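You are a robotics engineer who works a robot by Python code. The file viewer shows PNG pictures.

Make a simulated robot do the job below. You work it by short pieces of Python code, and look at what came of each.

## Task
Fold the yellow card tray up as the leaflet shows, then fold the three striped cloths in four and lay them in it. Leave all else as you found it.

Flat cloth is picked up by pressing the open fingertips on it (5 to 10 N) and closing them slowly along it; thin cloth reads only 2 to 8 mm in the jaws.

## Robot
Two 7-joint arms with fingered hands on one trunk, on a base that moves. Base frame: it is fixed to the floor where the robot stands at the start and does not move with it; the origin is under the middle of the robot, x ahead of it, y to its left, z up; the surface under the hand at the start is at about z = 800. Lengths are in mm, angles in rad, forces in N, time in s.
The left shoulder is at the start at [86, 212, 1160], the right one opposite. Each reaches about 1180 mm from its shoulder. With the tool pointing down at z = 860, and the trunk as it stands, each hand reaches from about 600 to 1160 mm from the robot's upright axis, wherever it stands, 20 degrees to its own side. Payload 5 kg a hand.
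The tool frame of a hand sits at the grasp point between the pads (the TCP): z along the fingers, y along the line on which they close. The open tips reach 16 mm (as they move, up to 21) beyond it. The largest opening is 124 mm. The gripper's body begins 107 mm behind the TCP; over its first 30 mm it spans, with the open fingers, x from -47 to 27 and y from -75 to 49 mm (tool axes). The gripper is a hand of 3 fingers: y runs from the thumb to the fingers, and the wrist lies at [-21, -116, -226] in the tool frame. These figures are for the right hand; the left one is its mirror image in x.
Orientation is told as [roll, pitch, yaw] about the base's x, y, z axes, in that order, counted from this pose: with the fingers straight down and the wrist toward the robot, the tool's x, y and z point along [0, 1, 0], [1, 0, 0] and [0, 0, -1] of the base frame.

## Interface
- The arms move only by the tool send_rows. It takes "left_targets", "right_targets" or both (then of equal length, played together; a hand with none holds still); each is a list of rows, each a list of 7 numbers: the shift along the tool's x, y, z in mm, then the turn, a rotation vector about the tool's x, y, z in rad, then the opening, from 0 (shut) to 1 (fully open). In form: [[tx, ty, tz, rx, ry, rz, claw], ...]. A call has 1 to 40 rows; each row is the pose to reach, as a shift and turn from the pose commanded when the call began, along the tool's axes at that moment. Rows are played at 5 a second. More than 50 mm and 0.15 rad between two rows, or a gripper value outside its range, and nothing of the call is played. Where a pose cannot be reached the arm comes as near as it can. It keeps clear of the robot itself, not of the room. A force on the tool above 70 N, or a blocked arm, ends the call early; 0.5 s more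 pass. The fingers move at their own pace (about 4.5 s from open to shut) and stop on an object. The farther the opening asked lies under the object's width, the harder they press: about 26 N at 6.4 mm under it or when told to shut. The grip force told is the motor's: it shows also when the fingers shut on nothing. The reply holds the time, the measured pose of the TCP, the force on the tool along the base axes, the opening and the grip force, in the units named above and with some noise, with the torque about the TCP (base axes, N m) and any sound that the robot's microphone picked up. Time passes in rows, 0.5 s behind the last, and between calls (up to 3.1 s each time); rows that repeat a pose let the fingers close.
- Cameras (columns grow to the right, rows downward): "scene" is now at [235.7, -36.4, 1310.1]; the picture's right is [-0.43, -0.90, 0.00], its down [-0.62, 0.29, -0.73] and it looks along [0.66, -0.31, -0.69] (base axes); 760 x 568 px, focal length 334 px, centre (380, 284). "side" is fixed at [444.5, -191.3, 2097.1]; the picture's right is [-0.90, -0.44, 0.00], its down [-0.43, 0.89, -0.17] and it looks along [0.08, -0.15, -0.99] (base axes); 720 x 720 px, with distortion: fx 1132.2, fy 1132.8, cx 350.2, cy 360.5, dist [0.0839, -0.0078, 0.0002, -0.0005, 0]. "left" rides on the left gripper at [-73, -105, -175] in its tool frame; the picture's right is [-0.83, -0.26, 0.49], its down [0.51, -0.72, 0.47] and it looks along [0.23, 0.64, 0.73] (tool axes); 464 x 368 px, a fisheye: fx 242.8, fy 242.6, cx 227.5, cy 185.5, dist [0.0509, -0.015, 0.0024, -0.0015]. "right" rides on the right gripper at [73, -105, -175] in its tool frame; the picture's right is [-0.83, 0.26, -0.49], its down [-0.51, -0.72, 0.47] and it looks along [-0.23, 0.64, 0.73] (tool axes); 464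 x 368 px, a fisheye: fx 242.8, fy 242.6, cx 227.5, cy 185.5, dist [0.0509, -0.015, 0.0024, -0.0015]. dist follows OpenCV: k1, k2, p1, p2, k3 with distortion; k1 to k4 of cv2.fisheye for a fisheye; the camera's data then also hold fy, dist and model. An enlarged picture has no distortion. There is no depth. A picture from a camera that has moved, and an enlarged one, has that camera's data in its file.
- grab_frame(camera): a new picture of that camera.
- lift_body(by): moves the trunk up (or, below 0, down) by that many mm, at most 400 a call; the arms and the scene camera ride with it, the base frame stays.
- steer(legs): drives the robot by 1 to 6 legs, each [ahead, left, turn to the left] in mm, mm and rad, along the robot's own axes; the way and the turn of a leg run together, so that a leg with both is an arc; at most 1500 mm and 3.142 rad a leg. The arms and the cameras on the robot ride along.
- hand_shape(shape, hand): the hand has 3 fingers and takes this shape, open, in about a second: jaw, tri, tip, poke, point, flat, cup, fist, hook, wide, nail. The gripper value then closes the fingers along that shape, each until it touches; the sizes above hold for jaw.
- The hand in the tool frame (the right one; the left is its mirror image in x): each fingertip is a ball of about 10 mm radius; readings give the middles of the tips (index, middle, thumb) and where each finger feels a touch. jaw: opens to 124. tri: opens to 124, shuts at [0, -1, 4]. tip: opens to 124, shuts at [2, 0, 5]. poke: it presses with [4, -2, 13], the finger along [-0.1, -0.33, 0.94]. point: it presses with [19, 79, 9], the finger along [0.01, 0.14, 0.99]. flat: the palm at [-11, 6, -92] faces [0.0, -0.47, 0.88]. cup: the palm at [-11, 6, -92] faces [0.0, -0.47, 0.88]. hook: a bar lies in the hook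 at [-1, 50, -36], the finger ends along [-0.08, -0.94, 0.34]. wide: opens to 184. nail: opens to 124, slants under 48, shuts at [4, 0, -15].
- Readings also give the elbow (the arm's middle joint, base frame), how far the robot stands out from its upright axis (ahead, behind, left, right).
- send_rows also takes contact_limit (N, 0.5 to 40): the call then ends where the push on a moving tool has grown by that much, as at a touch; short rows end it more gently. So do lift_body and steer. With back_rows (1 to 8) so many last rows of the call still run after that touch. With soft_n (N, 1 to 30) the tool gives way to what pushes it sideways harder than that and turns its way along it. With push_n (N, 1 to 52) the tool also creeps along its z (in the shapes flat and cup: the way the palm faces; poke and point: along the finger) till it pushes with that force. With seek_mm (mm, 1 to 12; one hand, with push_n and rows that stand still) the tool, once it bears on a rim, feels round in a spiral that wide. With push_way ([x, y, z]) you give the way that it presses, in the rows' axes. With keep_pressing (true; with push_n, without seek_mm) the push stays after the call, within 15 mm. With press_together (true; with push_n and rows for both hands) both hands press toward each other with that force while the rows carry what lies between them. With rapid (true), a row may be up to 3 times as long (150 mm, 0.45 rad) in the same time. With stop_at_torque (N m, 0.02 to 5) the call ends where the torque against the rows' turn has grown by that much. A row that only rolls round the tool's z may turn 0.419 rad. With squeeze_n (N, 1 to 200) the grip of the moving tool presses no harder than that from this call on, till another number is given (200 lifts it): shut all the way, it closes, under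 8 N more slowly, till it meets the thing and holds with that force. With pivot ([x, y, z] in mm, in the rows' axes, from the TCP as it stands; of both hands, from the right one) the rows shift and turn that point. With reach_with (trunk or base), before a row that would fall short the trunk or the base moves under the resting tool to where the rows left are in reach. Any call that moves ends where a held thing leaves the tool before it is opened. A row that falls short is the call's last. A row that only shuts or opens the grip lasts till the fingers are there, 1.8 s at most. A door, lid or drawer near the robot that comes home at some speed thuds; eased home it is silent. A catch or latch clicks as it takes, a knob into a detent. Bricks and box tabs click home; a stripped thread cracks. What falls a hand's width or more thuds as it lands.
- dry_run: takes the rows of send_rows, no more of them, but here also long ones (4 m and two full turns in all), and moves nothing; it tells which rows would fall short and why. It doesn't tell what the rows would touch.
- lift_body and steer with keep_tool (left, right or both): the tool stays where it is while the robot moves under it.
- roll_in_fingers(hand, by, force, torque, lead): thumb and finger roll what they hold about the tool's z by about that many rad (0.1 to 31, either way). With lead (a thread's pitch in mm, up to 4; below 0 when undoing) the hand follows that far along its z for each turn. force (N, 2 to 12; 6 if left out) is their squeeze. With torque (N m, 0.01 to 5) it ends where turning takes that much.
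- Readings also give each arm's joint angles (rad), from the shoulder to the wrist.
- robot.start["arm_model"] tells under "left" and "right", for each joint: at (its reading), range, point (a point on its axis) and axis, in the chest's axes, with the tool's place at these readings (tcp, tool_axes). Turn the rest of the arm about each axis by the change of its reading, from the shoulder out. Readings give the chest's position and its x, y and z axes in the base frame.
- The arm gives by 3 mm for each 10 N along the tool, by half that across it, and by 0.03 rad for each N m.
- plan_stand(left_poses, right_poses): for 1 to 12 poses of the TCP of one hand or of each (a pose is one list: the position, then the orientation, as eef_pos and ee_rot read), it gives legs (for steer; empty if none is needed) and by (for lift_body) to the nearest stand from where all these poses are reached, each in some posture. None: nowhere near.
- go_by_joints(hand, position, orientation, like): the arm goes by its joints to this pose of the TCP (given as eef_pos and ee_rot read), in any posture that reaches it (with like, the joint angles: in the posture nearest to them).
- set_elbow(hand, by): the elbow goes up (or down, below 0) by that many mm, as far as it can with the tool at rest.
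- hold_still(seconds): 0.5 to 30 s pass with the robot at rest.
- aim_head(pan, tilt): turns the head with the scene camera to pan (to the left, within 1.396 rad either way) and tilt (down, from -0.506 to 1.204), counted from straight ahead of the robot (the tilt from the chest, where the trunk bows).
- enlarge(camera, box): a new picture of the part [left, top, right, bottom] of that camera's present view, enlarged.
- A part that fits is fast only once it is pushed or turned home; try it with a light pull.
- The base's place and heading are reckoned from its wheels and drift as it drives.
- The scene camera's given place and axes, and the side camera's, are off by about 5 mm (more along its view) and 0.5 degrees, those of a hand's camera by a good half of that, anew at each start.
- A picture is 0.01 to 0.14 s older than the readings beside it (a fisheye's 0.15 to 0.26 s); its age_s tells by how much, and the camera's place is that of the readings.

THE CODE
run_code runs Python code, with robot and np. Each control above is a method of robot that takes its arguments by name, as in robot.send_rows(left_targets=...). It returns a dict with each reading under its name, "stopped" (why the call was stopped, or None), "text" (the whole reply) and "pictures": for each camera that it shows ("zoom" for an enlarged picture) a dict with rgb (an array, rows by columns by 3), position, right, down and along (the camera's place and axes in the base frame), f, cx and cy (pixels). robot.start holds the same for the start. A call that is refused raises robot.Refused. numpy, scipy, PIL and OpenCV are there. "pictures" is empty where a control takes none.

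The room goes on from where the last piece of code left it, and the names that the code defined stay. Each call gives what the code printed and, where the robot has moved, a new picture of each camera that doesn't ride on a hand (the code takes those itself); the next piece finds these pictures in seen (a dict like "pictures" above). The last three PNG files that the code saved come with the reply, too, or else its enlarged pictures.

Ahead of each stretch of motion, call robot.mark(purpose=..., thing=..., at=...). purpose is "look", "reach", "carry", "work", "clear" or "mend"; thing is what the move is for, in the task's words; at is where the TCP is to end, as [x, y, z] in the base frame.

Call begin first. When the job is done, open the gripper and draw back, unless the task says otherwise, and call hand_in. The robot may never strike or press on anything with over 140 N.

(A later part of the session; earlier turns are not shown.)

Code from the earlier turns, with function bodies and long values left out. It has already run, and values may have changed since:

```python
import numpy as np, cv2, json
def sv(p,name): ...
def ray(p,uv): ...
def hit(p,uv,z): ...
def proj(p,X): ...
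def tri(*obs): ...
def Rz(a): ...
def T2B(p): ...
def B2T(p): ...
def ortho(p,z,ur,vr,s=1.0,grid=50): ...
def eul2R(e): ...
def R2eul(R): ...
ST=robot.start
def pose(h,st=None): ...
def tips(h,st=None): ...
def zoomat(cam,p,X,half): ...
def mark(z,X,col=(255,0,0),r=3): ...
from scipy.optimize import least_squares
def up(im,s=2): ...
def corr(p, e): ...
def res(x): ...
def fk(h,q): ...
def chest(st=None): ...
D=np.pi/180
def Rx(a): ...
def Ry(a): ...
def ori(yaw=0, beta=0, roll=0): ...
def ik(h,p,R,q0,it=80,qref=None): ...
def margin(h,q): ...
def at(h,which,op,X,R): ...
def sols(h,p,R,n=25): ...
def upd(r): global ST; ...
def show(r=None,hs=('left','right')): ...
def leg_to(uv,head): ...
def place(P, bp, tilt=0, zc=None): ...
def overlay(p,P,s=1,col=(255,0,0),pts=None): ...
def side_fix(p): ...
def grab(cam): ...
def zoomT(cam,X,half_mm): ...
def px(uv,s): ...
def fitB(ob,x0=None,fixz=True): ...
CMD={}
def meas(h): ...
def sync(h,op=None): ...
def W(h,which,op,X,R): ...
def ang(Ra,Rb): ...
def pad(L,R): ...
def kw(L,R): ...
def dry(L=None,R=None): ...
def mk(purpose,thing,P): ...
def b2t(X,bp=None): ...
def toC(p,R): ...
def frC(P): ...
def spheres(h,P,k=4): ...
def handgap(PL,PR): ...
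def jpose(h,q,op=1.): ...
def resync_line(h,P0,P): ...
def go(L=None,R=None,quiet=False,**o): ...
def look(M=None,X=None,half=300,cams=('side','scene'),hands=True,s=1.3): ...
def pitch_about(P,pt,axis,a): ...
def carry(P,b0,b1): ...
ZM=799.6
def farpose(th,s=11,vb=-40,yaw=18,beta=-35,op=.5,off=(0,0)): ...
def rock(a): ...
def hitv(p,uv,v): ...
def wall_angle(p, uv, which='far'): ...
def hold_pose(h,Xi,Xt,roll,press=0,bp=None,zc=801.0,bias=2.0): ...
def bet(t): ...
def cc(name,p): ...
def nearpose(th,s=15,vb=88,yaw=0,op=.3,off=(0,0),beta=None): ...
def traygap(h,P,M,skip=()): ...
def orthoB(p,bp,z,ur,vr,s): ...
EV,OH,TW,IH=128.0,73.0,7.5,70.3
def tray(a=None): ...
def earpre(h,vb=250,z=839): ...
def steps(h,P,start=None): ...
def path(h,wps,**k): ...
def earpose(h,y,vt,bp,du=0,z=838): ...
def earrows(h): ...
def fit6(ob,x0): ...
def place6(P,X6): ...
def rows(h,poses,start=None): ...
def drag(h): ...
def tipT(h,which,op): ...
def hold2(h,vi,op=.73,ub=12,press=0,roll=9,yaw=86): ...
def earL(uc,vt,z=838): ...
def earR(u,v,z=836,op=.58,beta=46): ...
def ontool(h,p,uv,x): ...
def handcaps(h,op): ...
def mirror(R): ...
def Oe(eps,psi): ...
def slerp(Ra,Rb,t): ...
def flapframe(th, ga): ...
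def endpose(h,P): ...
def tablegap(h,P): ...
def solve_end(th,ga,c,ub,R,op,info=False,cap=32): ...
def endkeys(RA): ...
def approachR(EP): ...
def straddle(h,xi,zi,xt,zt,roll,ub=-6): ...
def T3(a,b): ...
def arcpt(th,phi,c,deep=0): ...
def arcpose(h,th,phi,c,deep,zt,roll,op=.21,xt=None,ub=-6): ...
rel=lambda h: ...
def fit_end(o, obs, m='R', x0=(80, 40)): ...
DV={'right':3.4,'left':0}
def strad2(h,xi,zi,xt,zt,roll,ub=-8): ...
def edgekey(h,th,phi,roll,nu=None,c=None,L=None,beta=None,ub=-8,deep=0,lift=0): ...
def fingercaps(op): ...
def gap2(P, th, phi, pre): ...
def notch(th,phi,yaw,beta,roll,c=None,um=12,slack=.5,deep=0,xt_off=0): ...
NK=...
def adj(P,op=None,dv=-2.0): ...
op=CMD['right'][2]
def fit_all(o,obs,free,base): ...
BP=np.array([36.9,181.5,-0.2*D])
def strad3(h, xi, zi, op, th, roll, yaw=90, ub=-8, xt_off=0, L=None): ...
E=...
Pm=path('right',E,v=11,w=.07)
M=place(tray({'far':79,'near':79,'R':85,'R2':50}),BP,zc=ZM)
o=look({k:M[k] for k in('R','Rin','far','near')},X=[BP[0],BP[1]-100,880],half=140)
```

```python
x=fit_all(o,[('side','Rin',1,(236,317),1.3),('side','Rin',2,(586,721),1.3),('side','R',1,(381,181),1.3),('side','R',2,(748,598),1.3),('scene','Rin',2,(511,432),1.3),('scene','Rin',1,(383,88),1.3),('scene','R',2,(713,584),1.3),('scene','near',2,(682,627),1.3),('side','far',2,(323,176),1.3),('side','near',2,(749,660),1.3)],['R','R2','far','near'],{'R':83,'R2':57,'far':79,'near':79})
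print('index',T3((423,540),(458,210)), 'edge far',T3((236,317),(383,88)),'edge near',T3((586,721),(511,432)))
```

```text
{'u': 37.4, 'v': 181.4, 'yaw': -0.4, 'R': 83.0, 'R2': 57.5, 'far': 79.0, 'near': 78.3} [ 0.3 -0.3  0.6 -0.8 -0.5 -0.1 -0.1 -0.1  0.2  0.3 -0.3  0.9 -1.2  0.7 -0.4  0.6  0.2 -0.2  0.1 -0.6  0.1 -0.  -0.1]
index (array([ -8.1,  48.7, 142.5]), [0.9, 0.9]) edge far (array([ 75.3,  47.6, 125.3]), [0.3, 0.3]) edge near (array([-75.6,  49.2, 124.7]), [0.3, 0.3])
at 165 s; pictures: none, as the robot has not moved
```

```python
BP=np.array([37.4,181.4,-0.4*D])
def tipsR(h):
    t=np.array(ST[h+'_fingertips'],float); return t*([1,1,1] if h=='right' else [-1,1,1])
def fixpose(h,xi,zi,roll,beta=None,th=85,yaw=88,ub=-8,T=None,op=None):
    T=tipsR(h) if T is None else T; op=CMD[h][2] if op is None else op
    def mkp(b):
        R=ori(yaw,b,roll); return (np.array([ub,-EV+xi-DV[h],ZM+zi+.5])-R@T[0],R,op)
    wn=np.array([0,-np.sin(th*D),-np.cos(th*D)]); tp=lambda P:P[0]+P[1]@T[2]-[0,-EV-DV[h],ZM]
    b=least_squares(lambda x:[tp(mkp(x[0]))@wn-11],[35.]).x[0] if beta is None else beta
    P=mkp(b); print('index %.1f %.1f beta %.1f'%(xi,zi,b),'thumb',tp(P).round(1),'gap %.1f'%(tp(P)@wn-11)); return endpose(h,P)
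def ball(th,phi,nu=None,c=None,r=10.2):
    o2,d,n=flapframe(th,phi-th); o2=np.array([o2[1]+EV,o2[2]-ZM]); d=d[1:]; n=n[1:]
    return o2+d*IH+r*np.array([np.sin(nu*D),np.cos(nu*D)]) if c is None else o2+d*c+n*(r+1)
E=[fixpose('right',*ball(84,142,6),-24,th=84),fixpose('right',*ball(85,152,11),-23),fixpose('right',*ball(85,165,17),-21),fixpose('right',*ball(85,178,22),-19),fixpose('right',*ball(85,192,26),-17,beta=22),fixpose('right',*ball(85,206,29),-15,beta=16)]
for P in E: print(handgap(CMD['left'],P),tablegap('right',P))
Pm=path('right',E,v=6.5,w=.05); print(len(Pm)); 
mk('work','right inner flap of the tray',Pm); r=go(R=Pm)
print(rel('right'),ST['right_fingertips'])
M=place(tray({'far':79,'near':79,'R':85,'R2':115}),BP,zc=ZM)
o=look({k:M[k] for k in('R','Rin','far','near')},X=[BP[0],BP[1]-100,860],half=140)
```

```text
index 51.8 132.9 beta 51.2 thumb [  0.3 -17.2  58.8] gap -0.0
index 61.2 122.3 beta 44.4 thumb [  0.1 -16.   56.7] gap -0.0
index 68.8 106.8 beta 37.6 thumb [  0.1 -15.5  50.5] gap -0.0
index 72.7 90.3 beta 34.4 thumb [  0.2 -14.4  38.3] gap -0.0
index 72.5 72.2 beta 22.0 thumb [  0.1 -23.7  39.8] gap 9.1
index 67.9 55.1 beta 16.0 thumb [  0.2 -31.   32.5] gap 17.1
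(np.float64(89.9), 'middle0', 'index2') (48.9, 'thumb3')
(np.float64(77.1), 'middle0', 'index2') (46.6, 'thumb3')
(np.float64(64.7), 'middle0', 'index2') (40.2, 'thumb3')
(np.float64(52.9), 'middle0', 'middle2') (28.1, 'thumb3')
(np.float64(42.6), 'middle0', 'middle2') (29.4, 'thumb3')
(np.float64(38.9), 'middle0', 'middle1') (22.1, 'thumb3')
17
t 168.9 stopped None
  left T [ 54.8 248.4 818.2] rpy [  7.3  -0.8 -86.6] F [ 0.5 -1.  19.8] w 62.1 g 0.1 elb [-266.  638.  877.]
  right T [ 33.   76.5 850.6] rpy [-15.2 -16.1  87.8] F [-0.6  5.7  3. ] w 86.1 g 0.0 elb [-393. -316.  993.]
   > left_touch: [[-13.5, 44.1, 15.5], -, [-5.1, -46.7, 16.1]]
   > right_touch: [[7.7, 42.6, 4.8], -, -]
   > right joints allow a turn about the tool's z of: [3.491, -2.443]
[[ -8.4  73.5  58.7]
 [ 13.2  73.1  64.7]
 [ -1.9 -28.8  34.1]] [[7.4, 50.4, 4.8], [-14.9, 52.5, 5.0], [-3.9, -54.4, 3.0]]
at 169 s; pictures: scene, side, a.png, b.png, c.png
```

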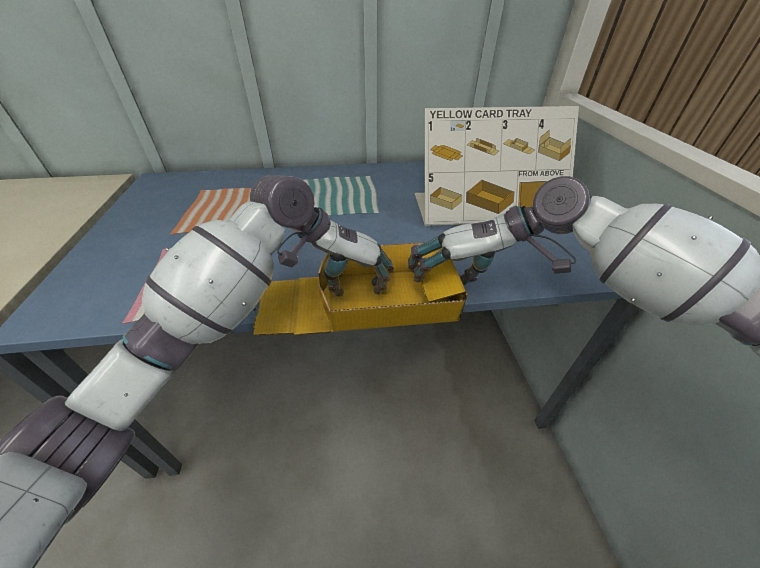

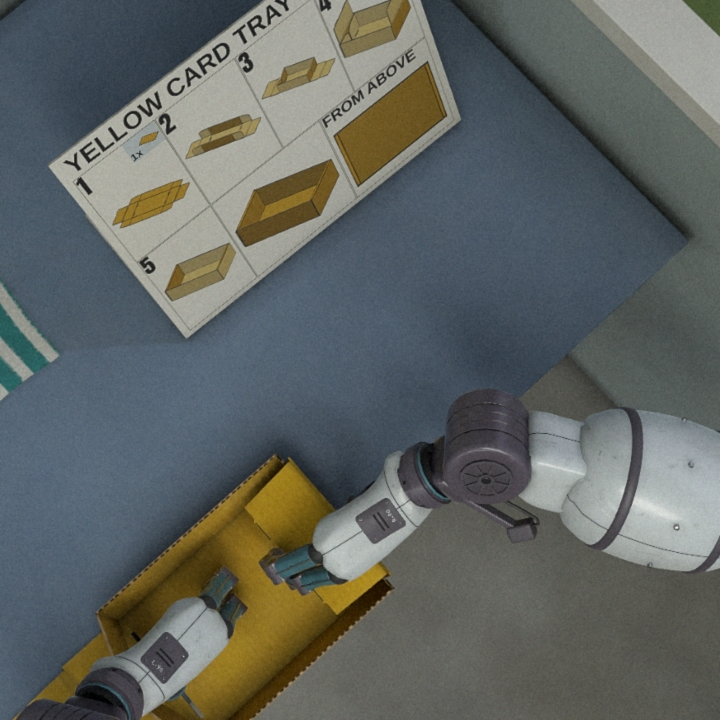

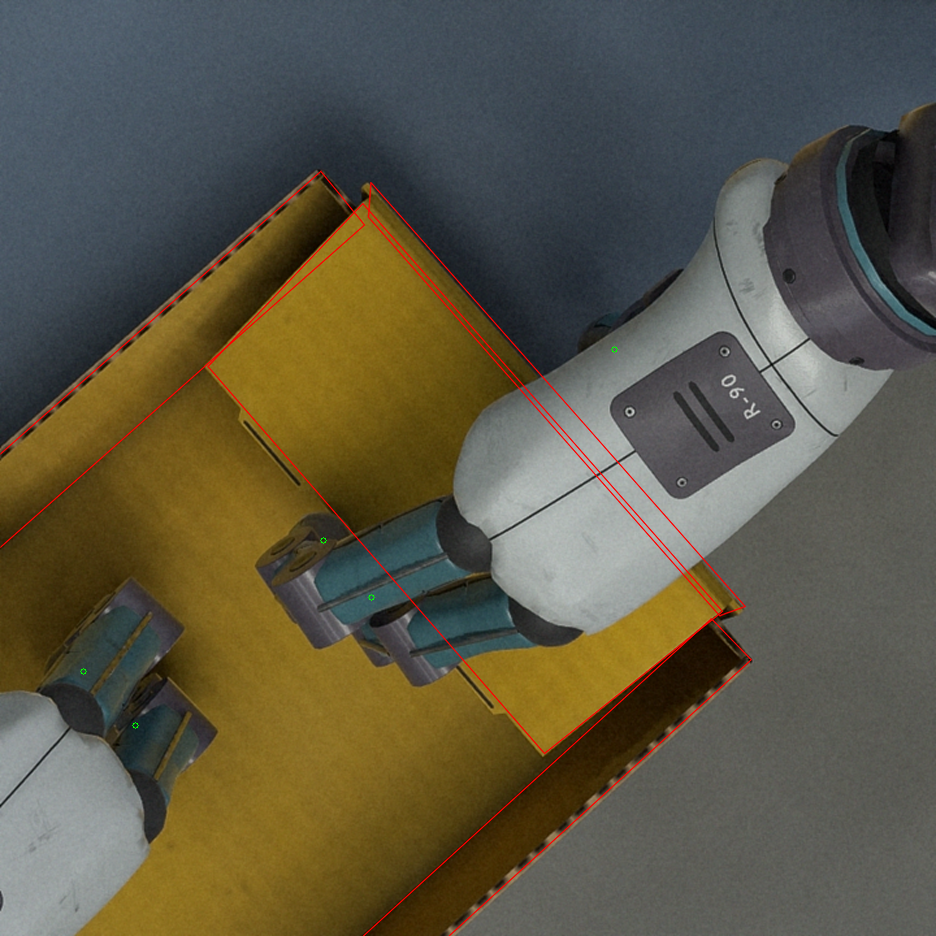

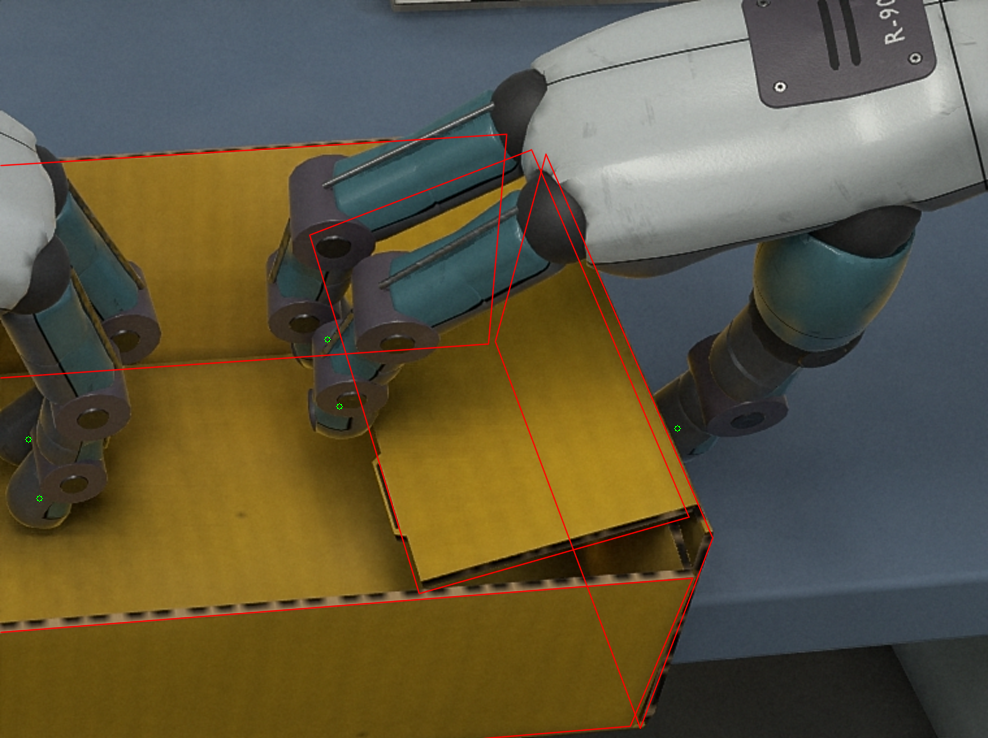

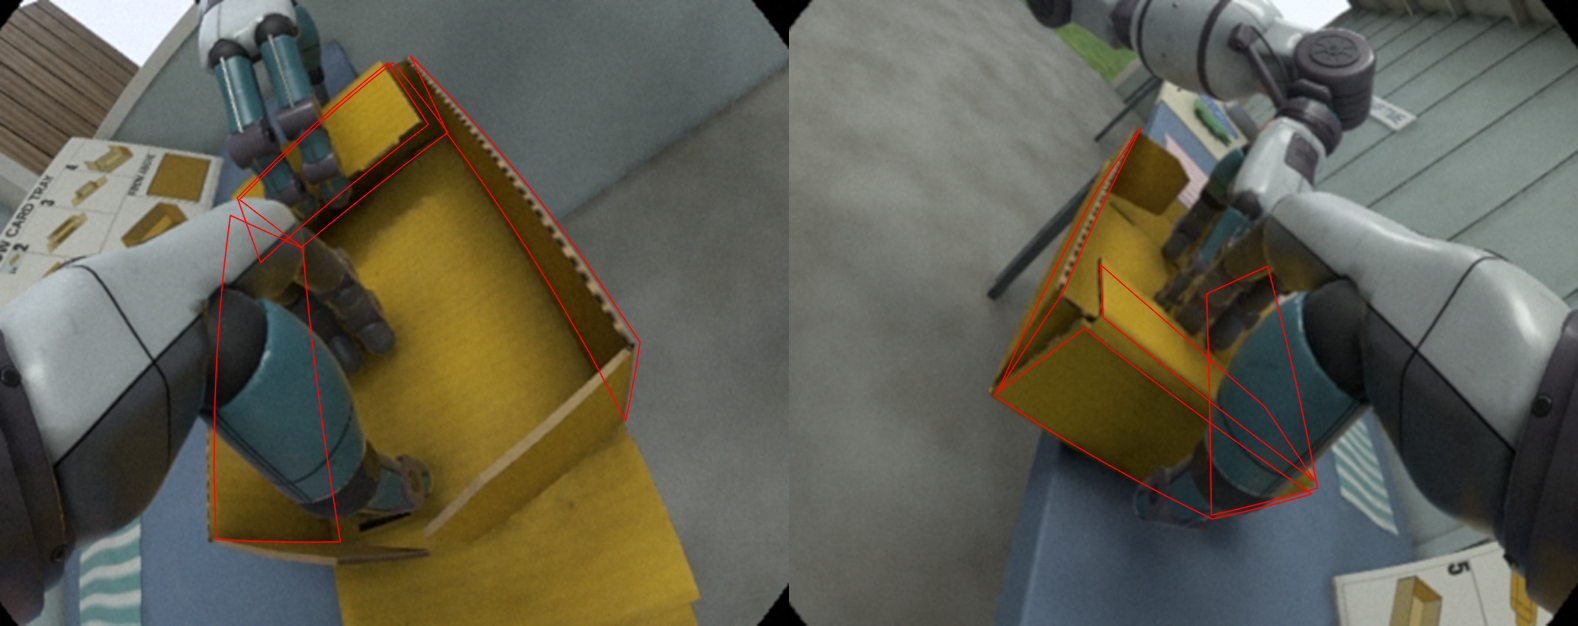

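```python
E=[fixpose('right',*ball(84,216,66,r=8.5),-14,beta=14),fixpose('right',*ball(84,228,58,r=8.5),-13,beta=9.5),fixpose('right',*ball(84,238,c=66,r=8.5),-12,beta=5.5)]
for P in E: print(handgap(CMD['left'],P),tablegap('right',P))
Pm=path('right',E,v=6,w=.05); print(len(Pm)); 
mk('work','right inner flap of the tray',Pm); r=go(R=Pm)
print(rel('right'),ST['right_fingertips'])
M=place(tray({'far':80,'near':80,'R':84,'R2':152}),BP,zc=ZM)
o=look({k:M[k] for k in('R','Rin','far','near')},X=[BP[0],BP[1]-100,845],half=140)
```

```text
index 63.5 38.5 beta 14.0 thumb [ -1.1 -39.6  18. ] gap 26.9
index 53.5 27.9 beta 9.5 thumb [ -1.  -50.9  15.4] gap 38.4
index 42.5 24.1 beta 5.5 thumb [ -1.  -62.5  18.7] gap 49.7
(np.float64(39.1), 'middle0', 'middle1') (7.5, 'thumb3')
(np.float64(45.8), 'middle0', 'middle1') (4.8, 'thumb3')
(np.float64(54.4), 'middle0', 'middle1') (8.1, 'thumb3')
9
t 171.3 stopped None
  left T [ 54.9 248.4 818.3] rpy [  7.4  -0.7 -86.4] F [ 1.1 -1.6 19. ] w 62.1 g 0.1 elb [-266.  638.  877.]
  right T [ 32.3  49.5 831.8] rpy [-12.3  -6.5  87.4] F [-1.   8.5 10.1] w 87.9 g 0.1 elb [-380. -312. 1004.]
   > left_touch: [[-13.7, 44.2, 15.2], -, [-5.0, -47.1, 15.2]]
   > right_touch: [[7.7, 46.8, 8.2], -, -]
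   > right joints allow a turn about the tool's z of: [2.618, -2.443]
[[ -9.8  49.8  32. ]
 [ 13.2  48.8  37. ]
 [ -3.1 -57.9  24. ]] [[8.3, 53.1, 4.6], [-15.2, 53.7, 4.6], [-3.9, -54.4, 3.0]]
at 171 s; pictures: scene, side, a.png, b.png, c.png
```

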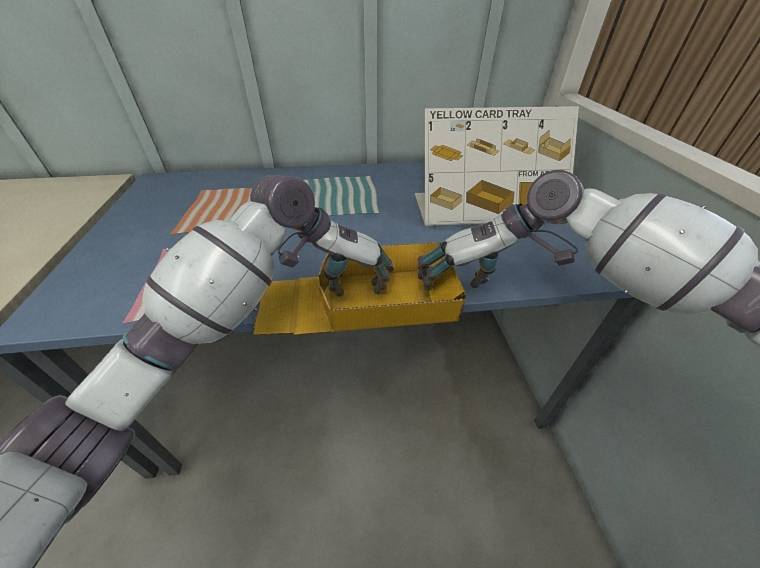

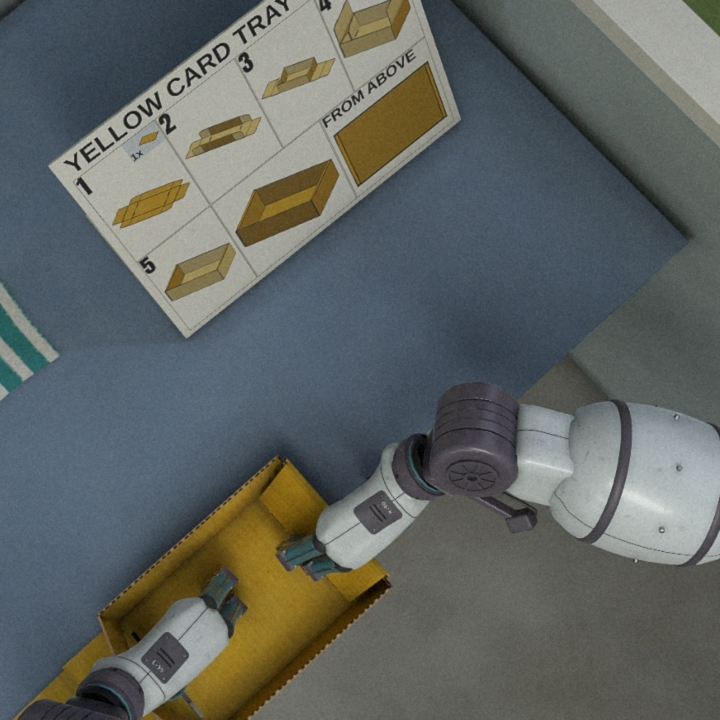

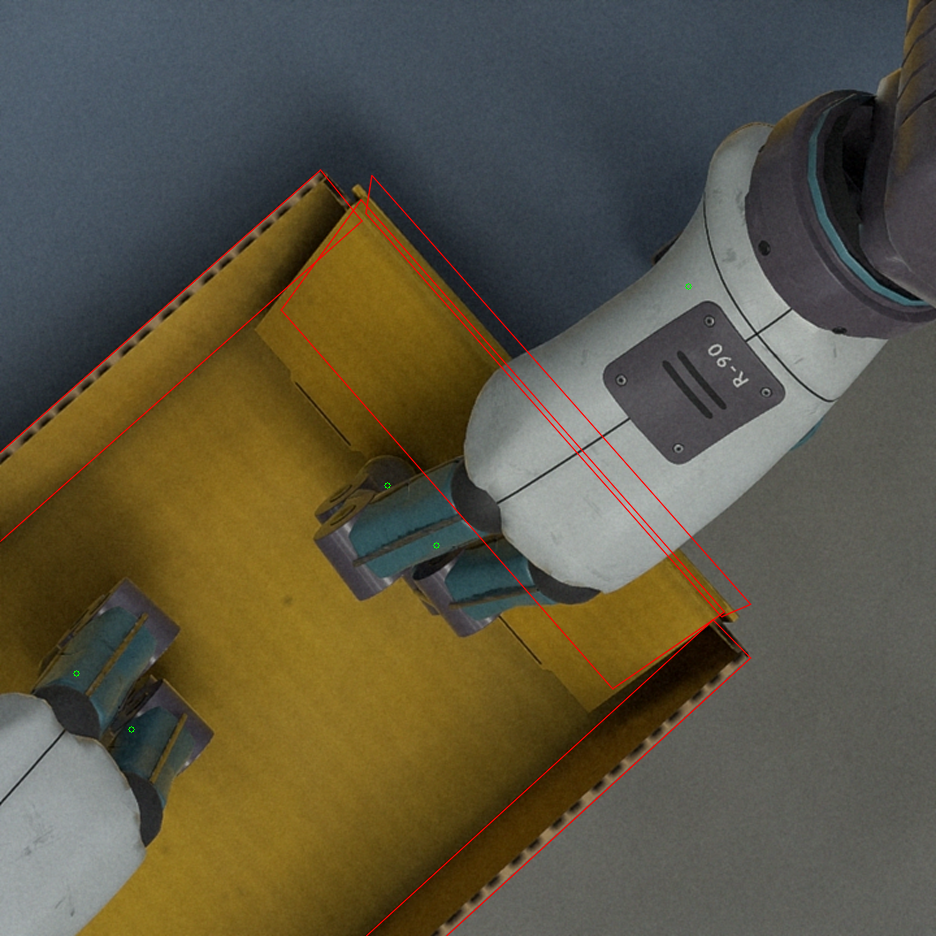

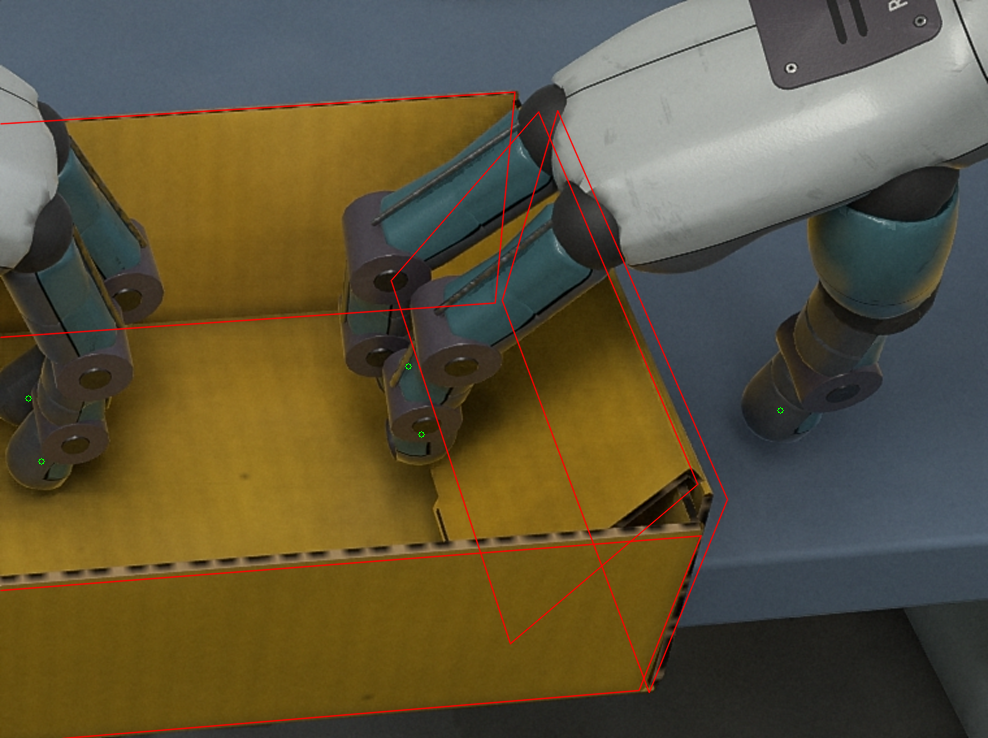

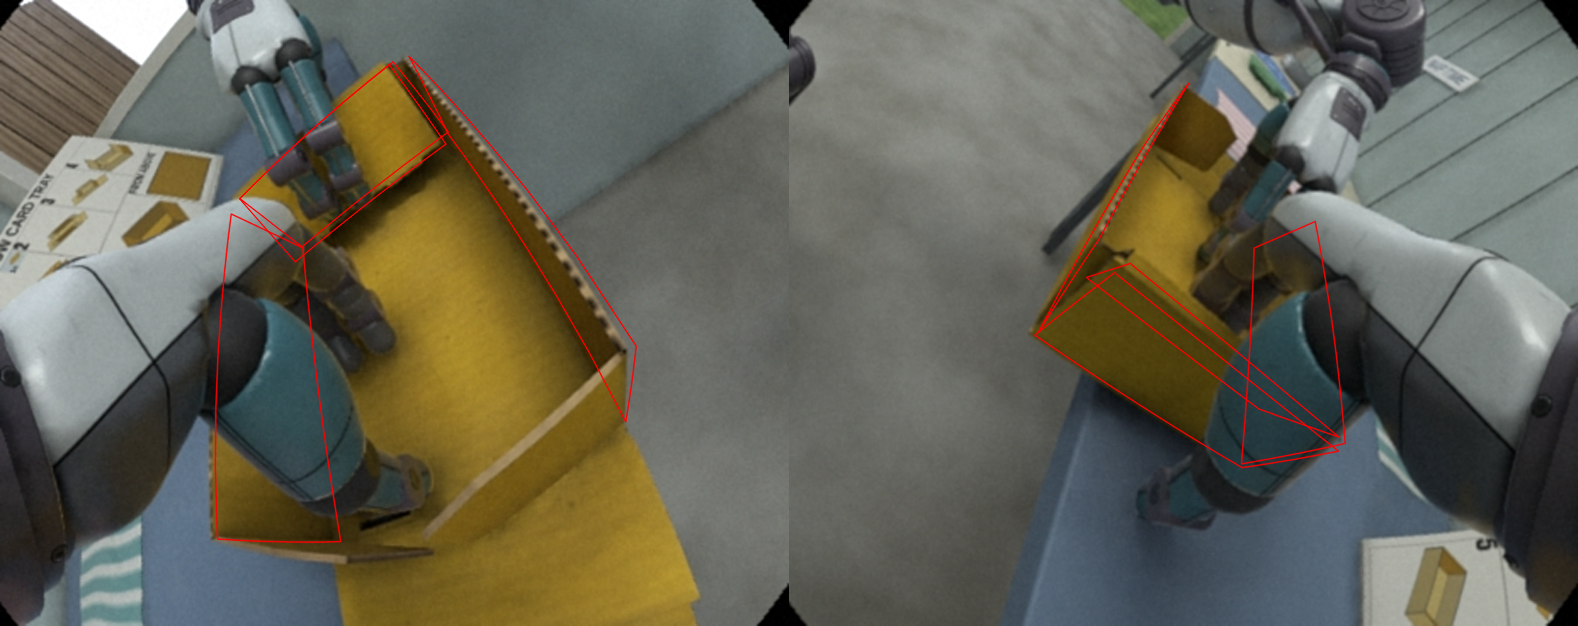

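```python
p,R,op=CMD['right']
R1=ori(88,3,-10)
Pm=path('right',[(p+[0,5,-4],R1,.42)],v=6,w=.05,do=.04,ease=(0,0)); print(len(Pm), tablegap('right',Pm[-1]))
mk('work','right inner flap of the tray',Pm); r=go(R=Pm)
print(rel('right'),ST['right_fingertips'])
M=place(tray({'far':82,'near':82,'R':88,'R2':157}),BP,zc=ZM)
o=look({k:M[k] for k in('R','Rin','far','near')},X=[BP[0],BP[1]-100,845],half=140)
```

```text
7 (7.2, 'thumb3')
t 173.1 stopped None
  left T [ 54.6 248.  818.7] rpy [  7.4  -1.1 -86.5] F [ 0.7 -1.2 20.1] w 61.5 g 0.0 elb [-267.  638.  876.]
  right T [ 33.4  51.6 828.7] rpy [-10.4  -4.2  87.8] F [ 0.3  3.8 11.2] w 82.9 g 5.4 elb [-368. -307. 1009.]
   > left_touch: [[-13.0, 43.2, 16.9], -, [-5.6, -47.0, 16.0]]
   > right_touch: [[9.1, 46.3, 8.0], [-16.2, 45.1, 8.7], -]
   > right joints allow a turn about the tool's z of: [3.491, -2.443]
[[ -9.   51.6  27.6]
 [ 14.9  50.2  30.8]
 [ -5.2 -50.8  22. ]] [[7.9, 52.9, 4.0], [-16.2, 52.7, 5.2], [-0.1, -49.4, 3.6]]
at 177 s; pictures: scene, side, a.png, b.png, c.png
```

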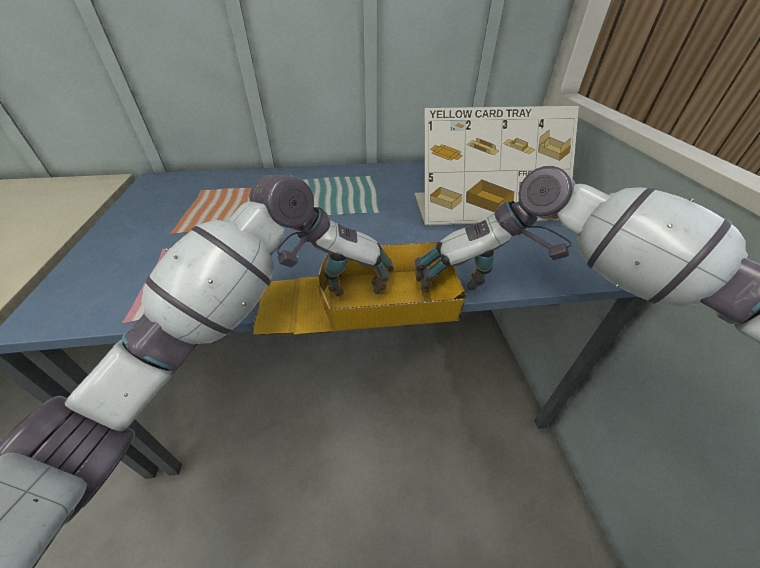

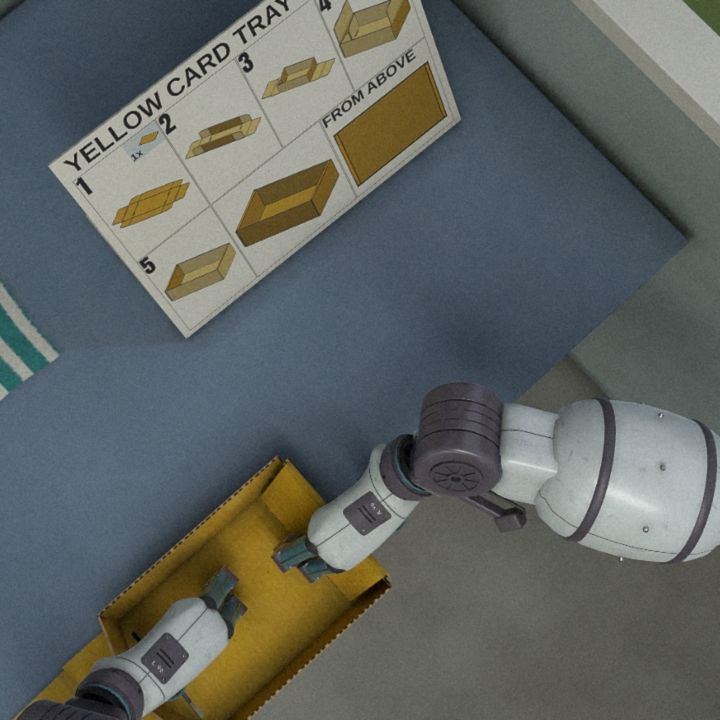

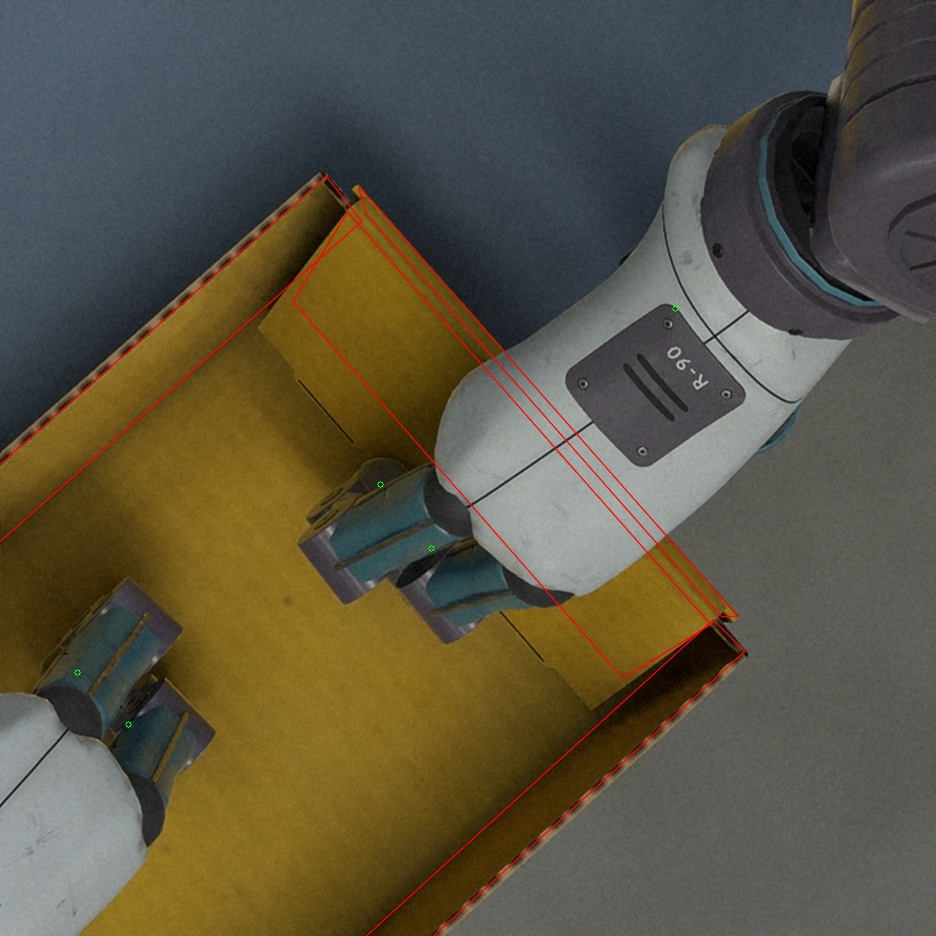

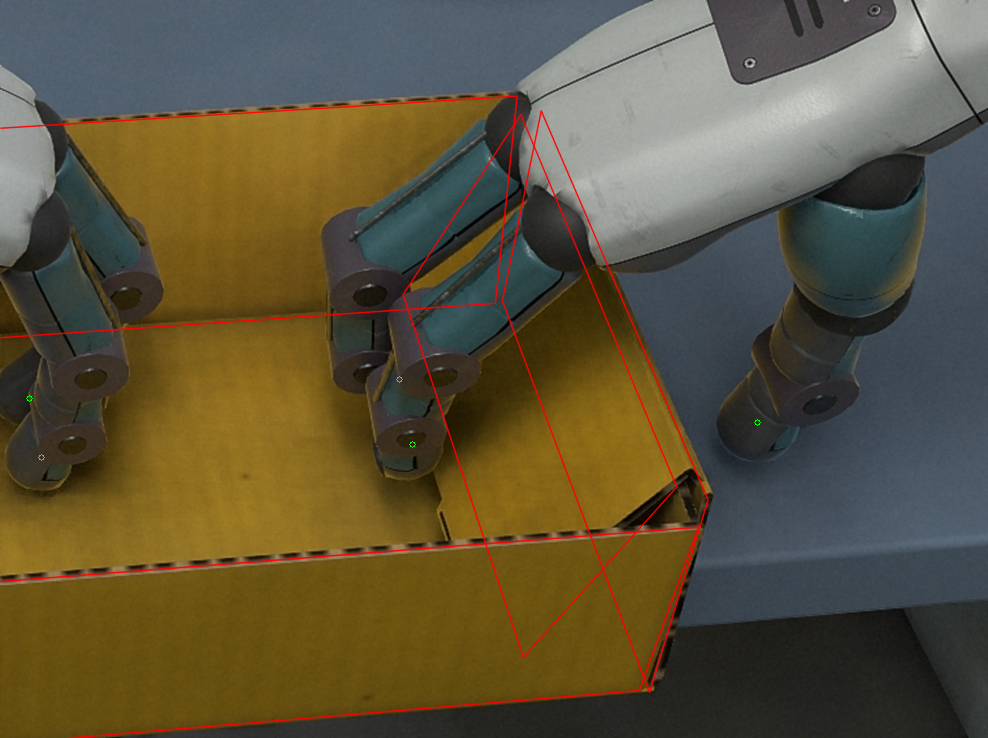

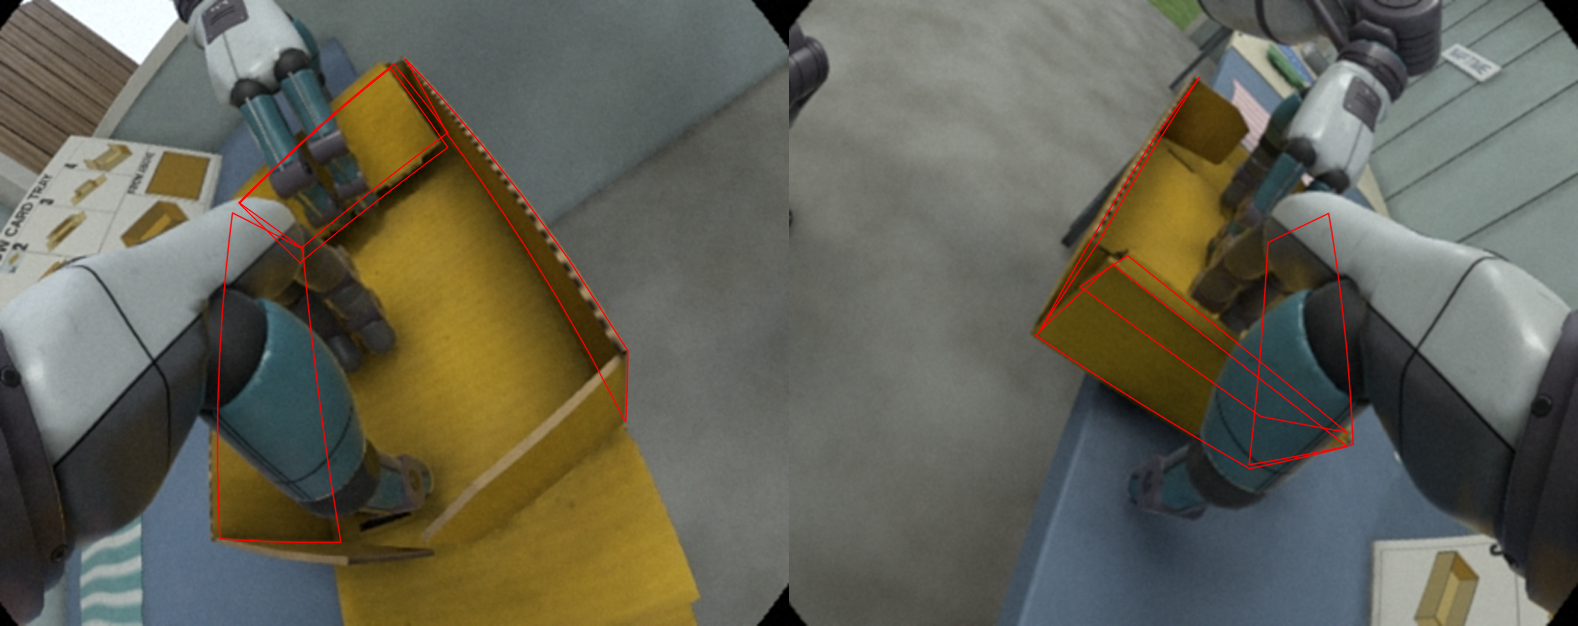

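```python
r=robot.grab_frame(camera='scene'); print(r['text'][:1500]); print(list(r.keys()))
```

```text
taken
['stopped', 'text', 'taken', 'pictures']
at 179 s; pictures: none, as the robot has not moved
```

```python
r=upd(robot.hold_still(seconds=0.5)); show(); print(rel('right'),ST['right_fingertips'])
o=look({k:M[k] for k in('R','Rin','far','near')},X=[BP[0],BP[1]-100,845],half=140)
```

```text
t 181.5 stopped None
  left T [ 54.6 248.2 818.2] rpy [  7.3  -0.9 -86.5] F [ 0.8 -1.3 19. ] w 62.3 g 0.1 elb [-266.  638.  876.]
  right T [ 33.4  52.  827.5] rpy [-10.4  -4.   87.8] F [-1.1  4.5 10.2] w 83.5 g 4.8 elb [-367. -307. 1009.]
   > left_mean force: [0.29, -1.4, 19.06]
   > left_touch: [[-13.5, 43.0, 16.4], -, [-5.4, -46.5, 16.1]]
   > right_mean force: [0.82, 4.68, 10.25]
   > right_touch: [[8.2, 47.7, 8.1], [-14.6, 46.0, 9.0], -]
[[ -9.2  53.   26.8]
 [ 14.9  50.6  29.4]
 [ -5.1 -50.4  20.9]] [[8.1, 54.0, 3.5], [-16.2, 52.7, 5.2], [-0.1, -49.4, 3.6]]
at 185 s; pictures: scene, side, a.png, b.png, c.png
```

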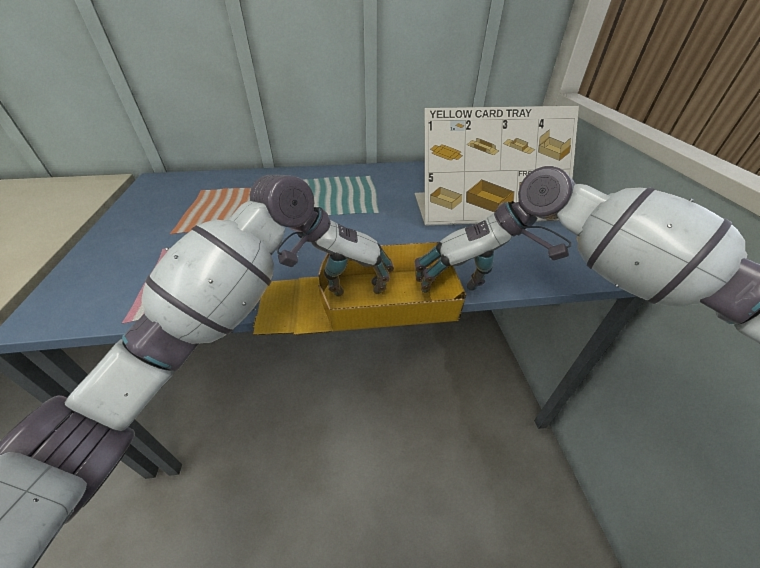

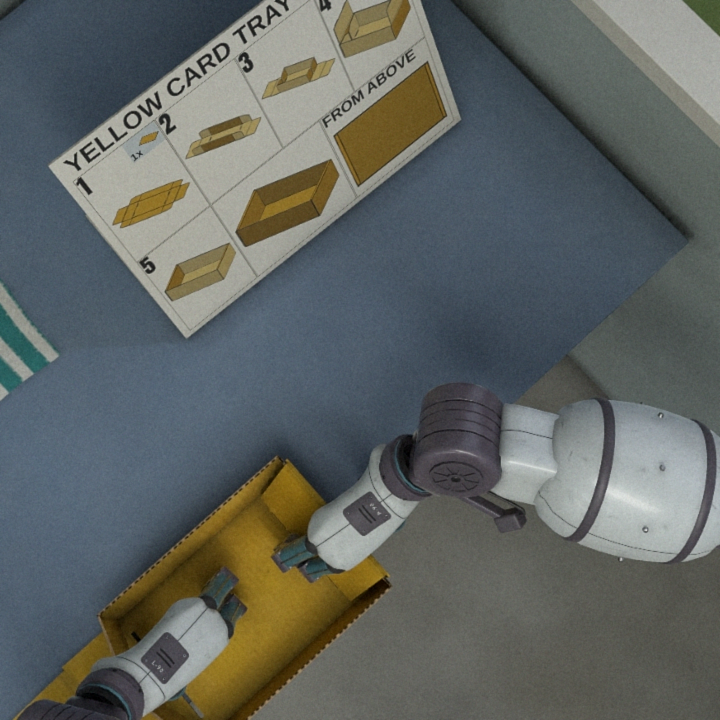

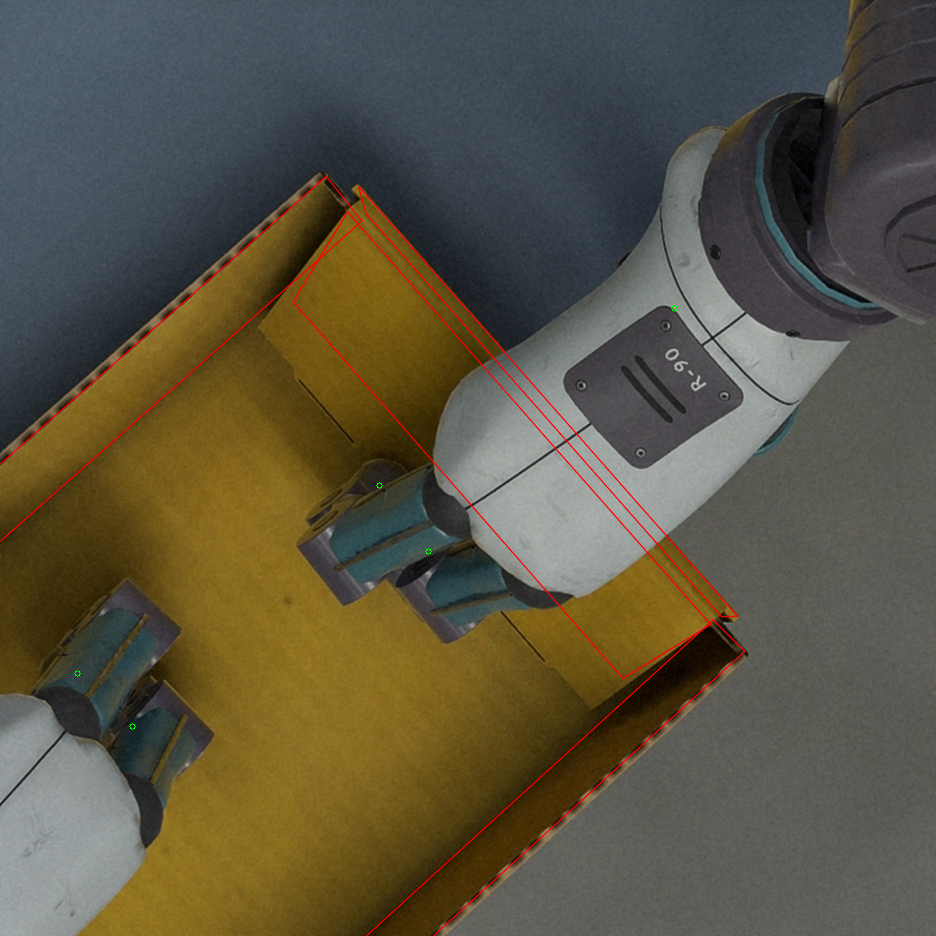

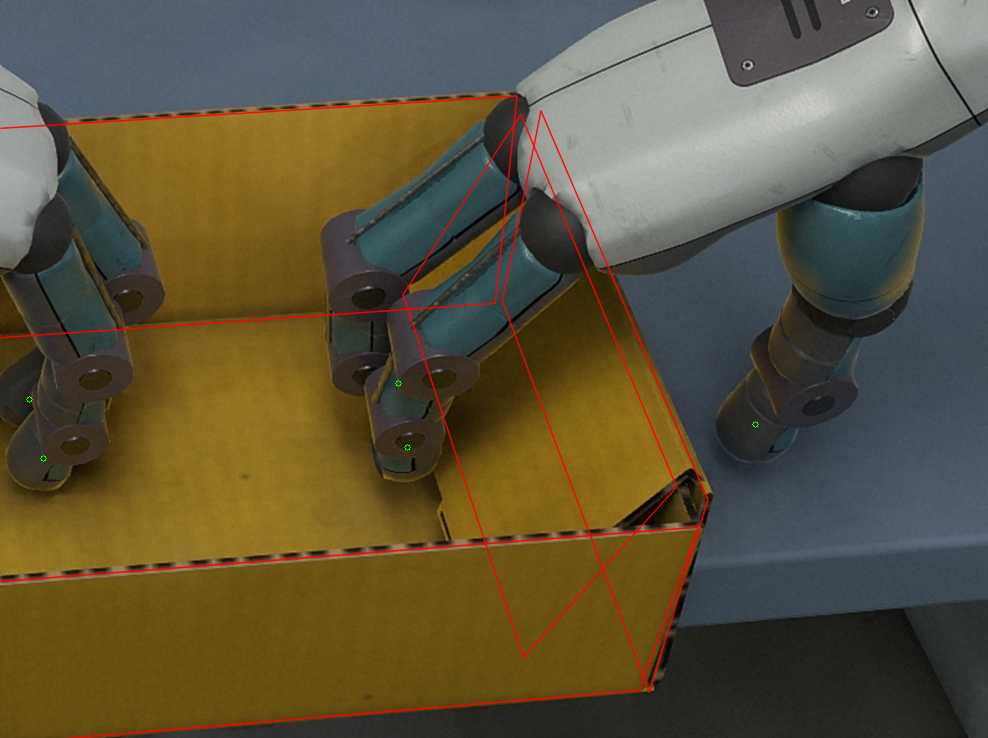

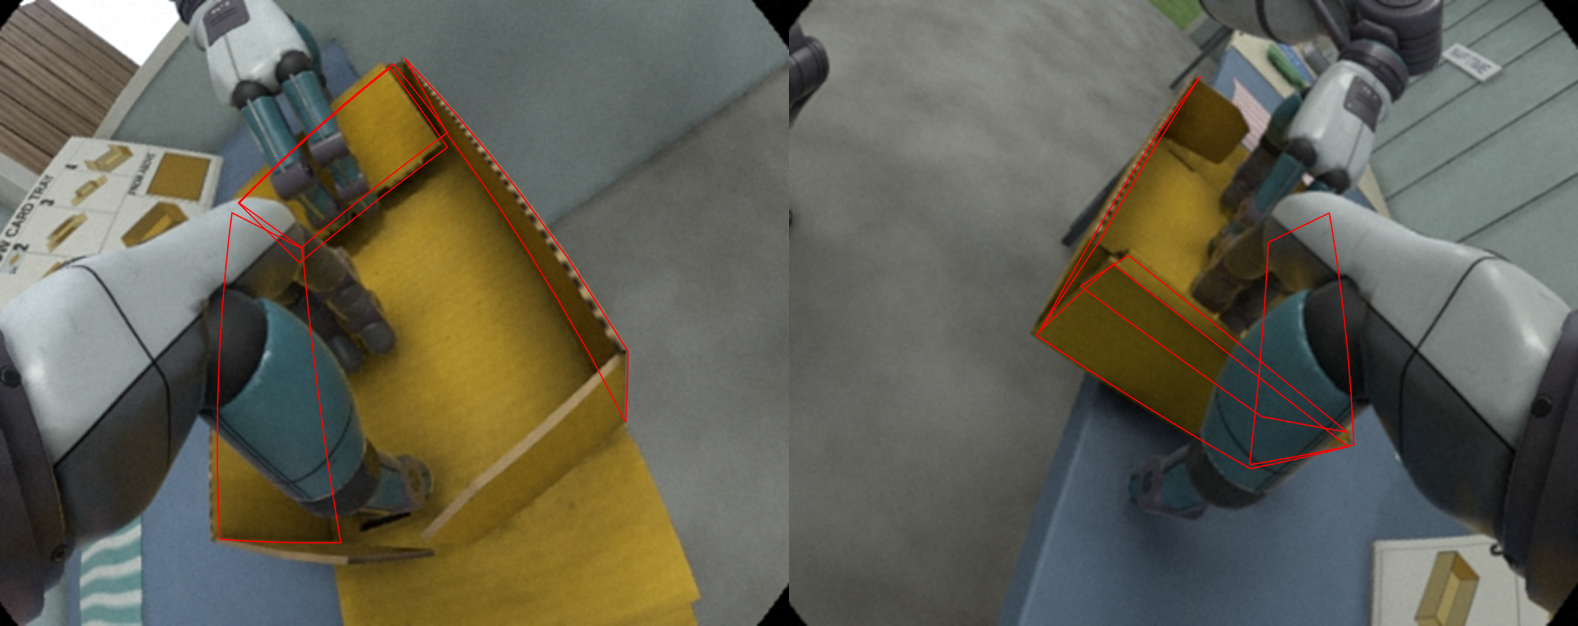

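```python
E=[fixpose('right',43,26,-9.5,beta=3),fixpose('right',33,26,-9,beta=2),fixpose('right',24,21.5,-8,beta=0)]
for P in E: print(handgap(CMD['left'],P),tablegap('right',(P[0],P[1],.66)))
Pm=path('right',E,v=4.5,w=.05); print(len(Pm)); 
mk('work','right inner wall of the tray',Pm); r=go(R=Pm)
print(rel('right'),ST['right_fingertips'])
M=place(tray({'far':84,'near':84,'R':88,'R2':162}),BP,zc=ZM)
o=look({k:M[k] for k in('R','Rin','far','near')},X=[BP[0],BP[1]-100,845],half=140)
```

```text
index 43.0 26.0 beta 3.0 thumb [ -3.5 -60.5  22.3] gap 47.4
index 33.0 26.0 beta 2.0 thumb [ -3.5 -70.6  24.1] gap 57.2
index 24.0 21.5 beta 0.0 thumb [ -3.5 -79.6  23. ] gap 66.3
(np.float64(61.1), 'middle0', 'middle0') (13.0, 'thumb3')
(np.float64(69.4), 'middle0', 'middle0') (14.7, 'thumb3')
(np.float64(75.0), 'middle0', 'middle0') (12.1, 'index2')
9
t 188.1 stopped None
  left T [ 54.3 246.5 818.3] rpy [  7.2  -1.1 -86.4] F [-1.4 -5.4 19.5] w 64.4 g 8.4 elb [-267.  637.  875.]
  right T [ 34.1  27.8 829.2] rpy [-8.5 -0.9 87.7] F [ 0.4 12.1  5.3] w 87.9 g 4.8 elb [-366. -308. 1016.]
   > left_touch: [[-13.0, 45.1, 15.5], -, [-5.6, -48.1, 15.7]]
   > right_touch: [[7.9, 53.3, 7.9], [-15.5, 51.8, 8.9], -]
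   > right joints allow a turn about the tool's z of: [3.491, -2.269]
[[ -9.1  34.   25.6]
 [ 15.2  31.7  28.2]
 [ -4.7 -74.9  25.3]] [[8.8, 59.3, 3.6], [-15.7, 58.0, 4.6], [-0.1, -49.4, 3.6]]
at 192 s; pictures: scene, side, a.png, b.png, c.png
```

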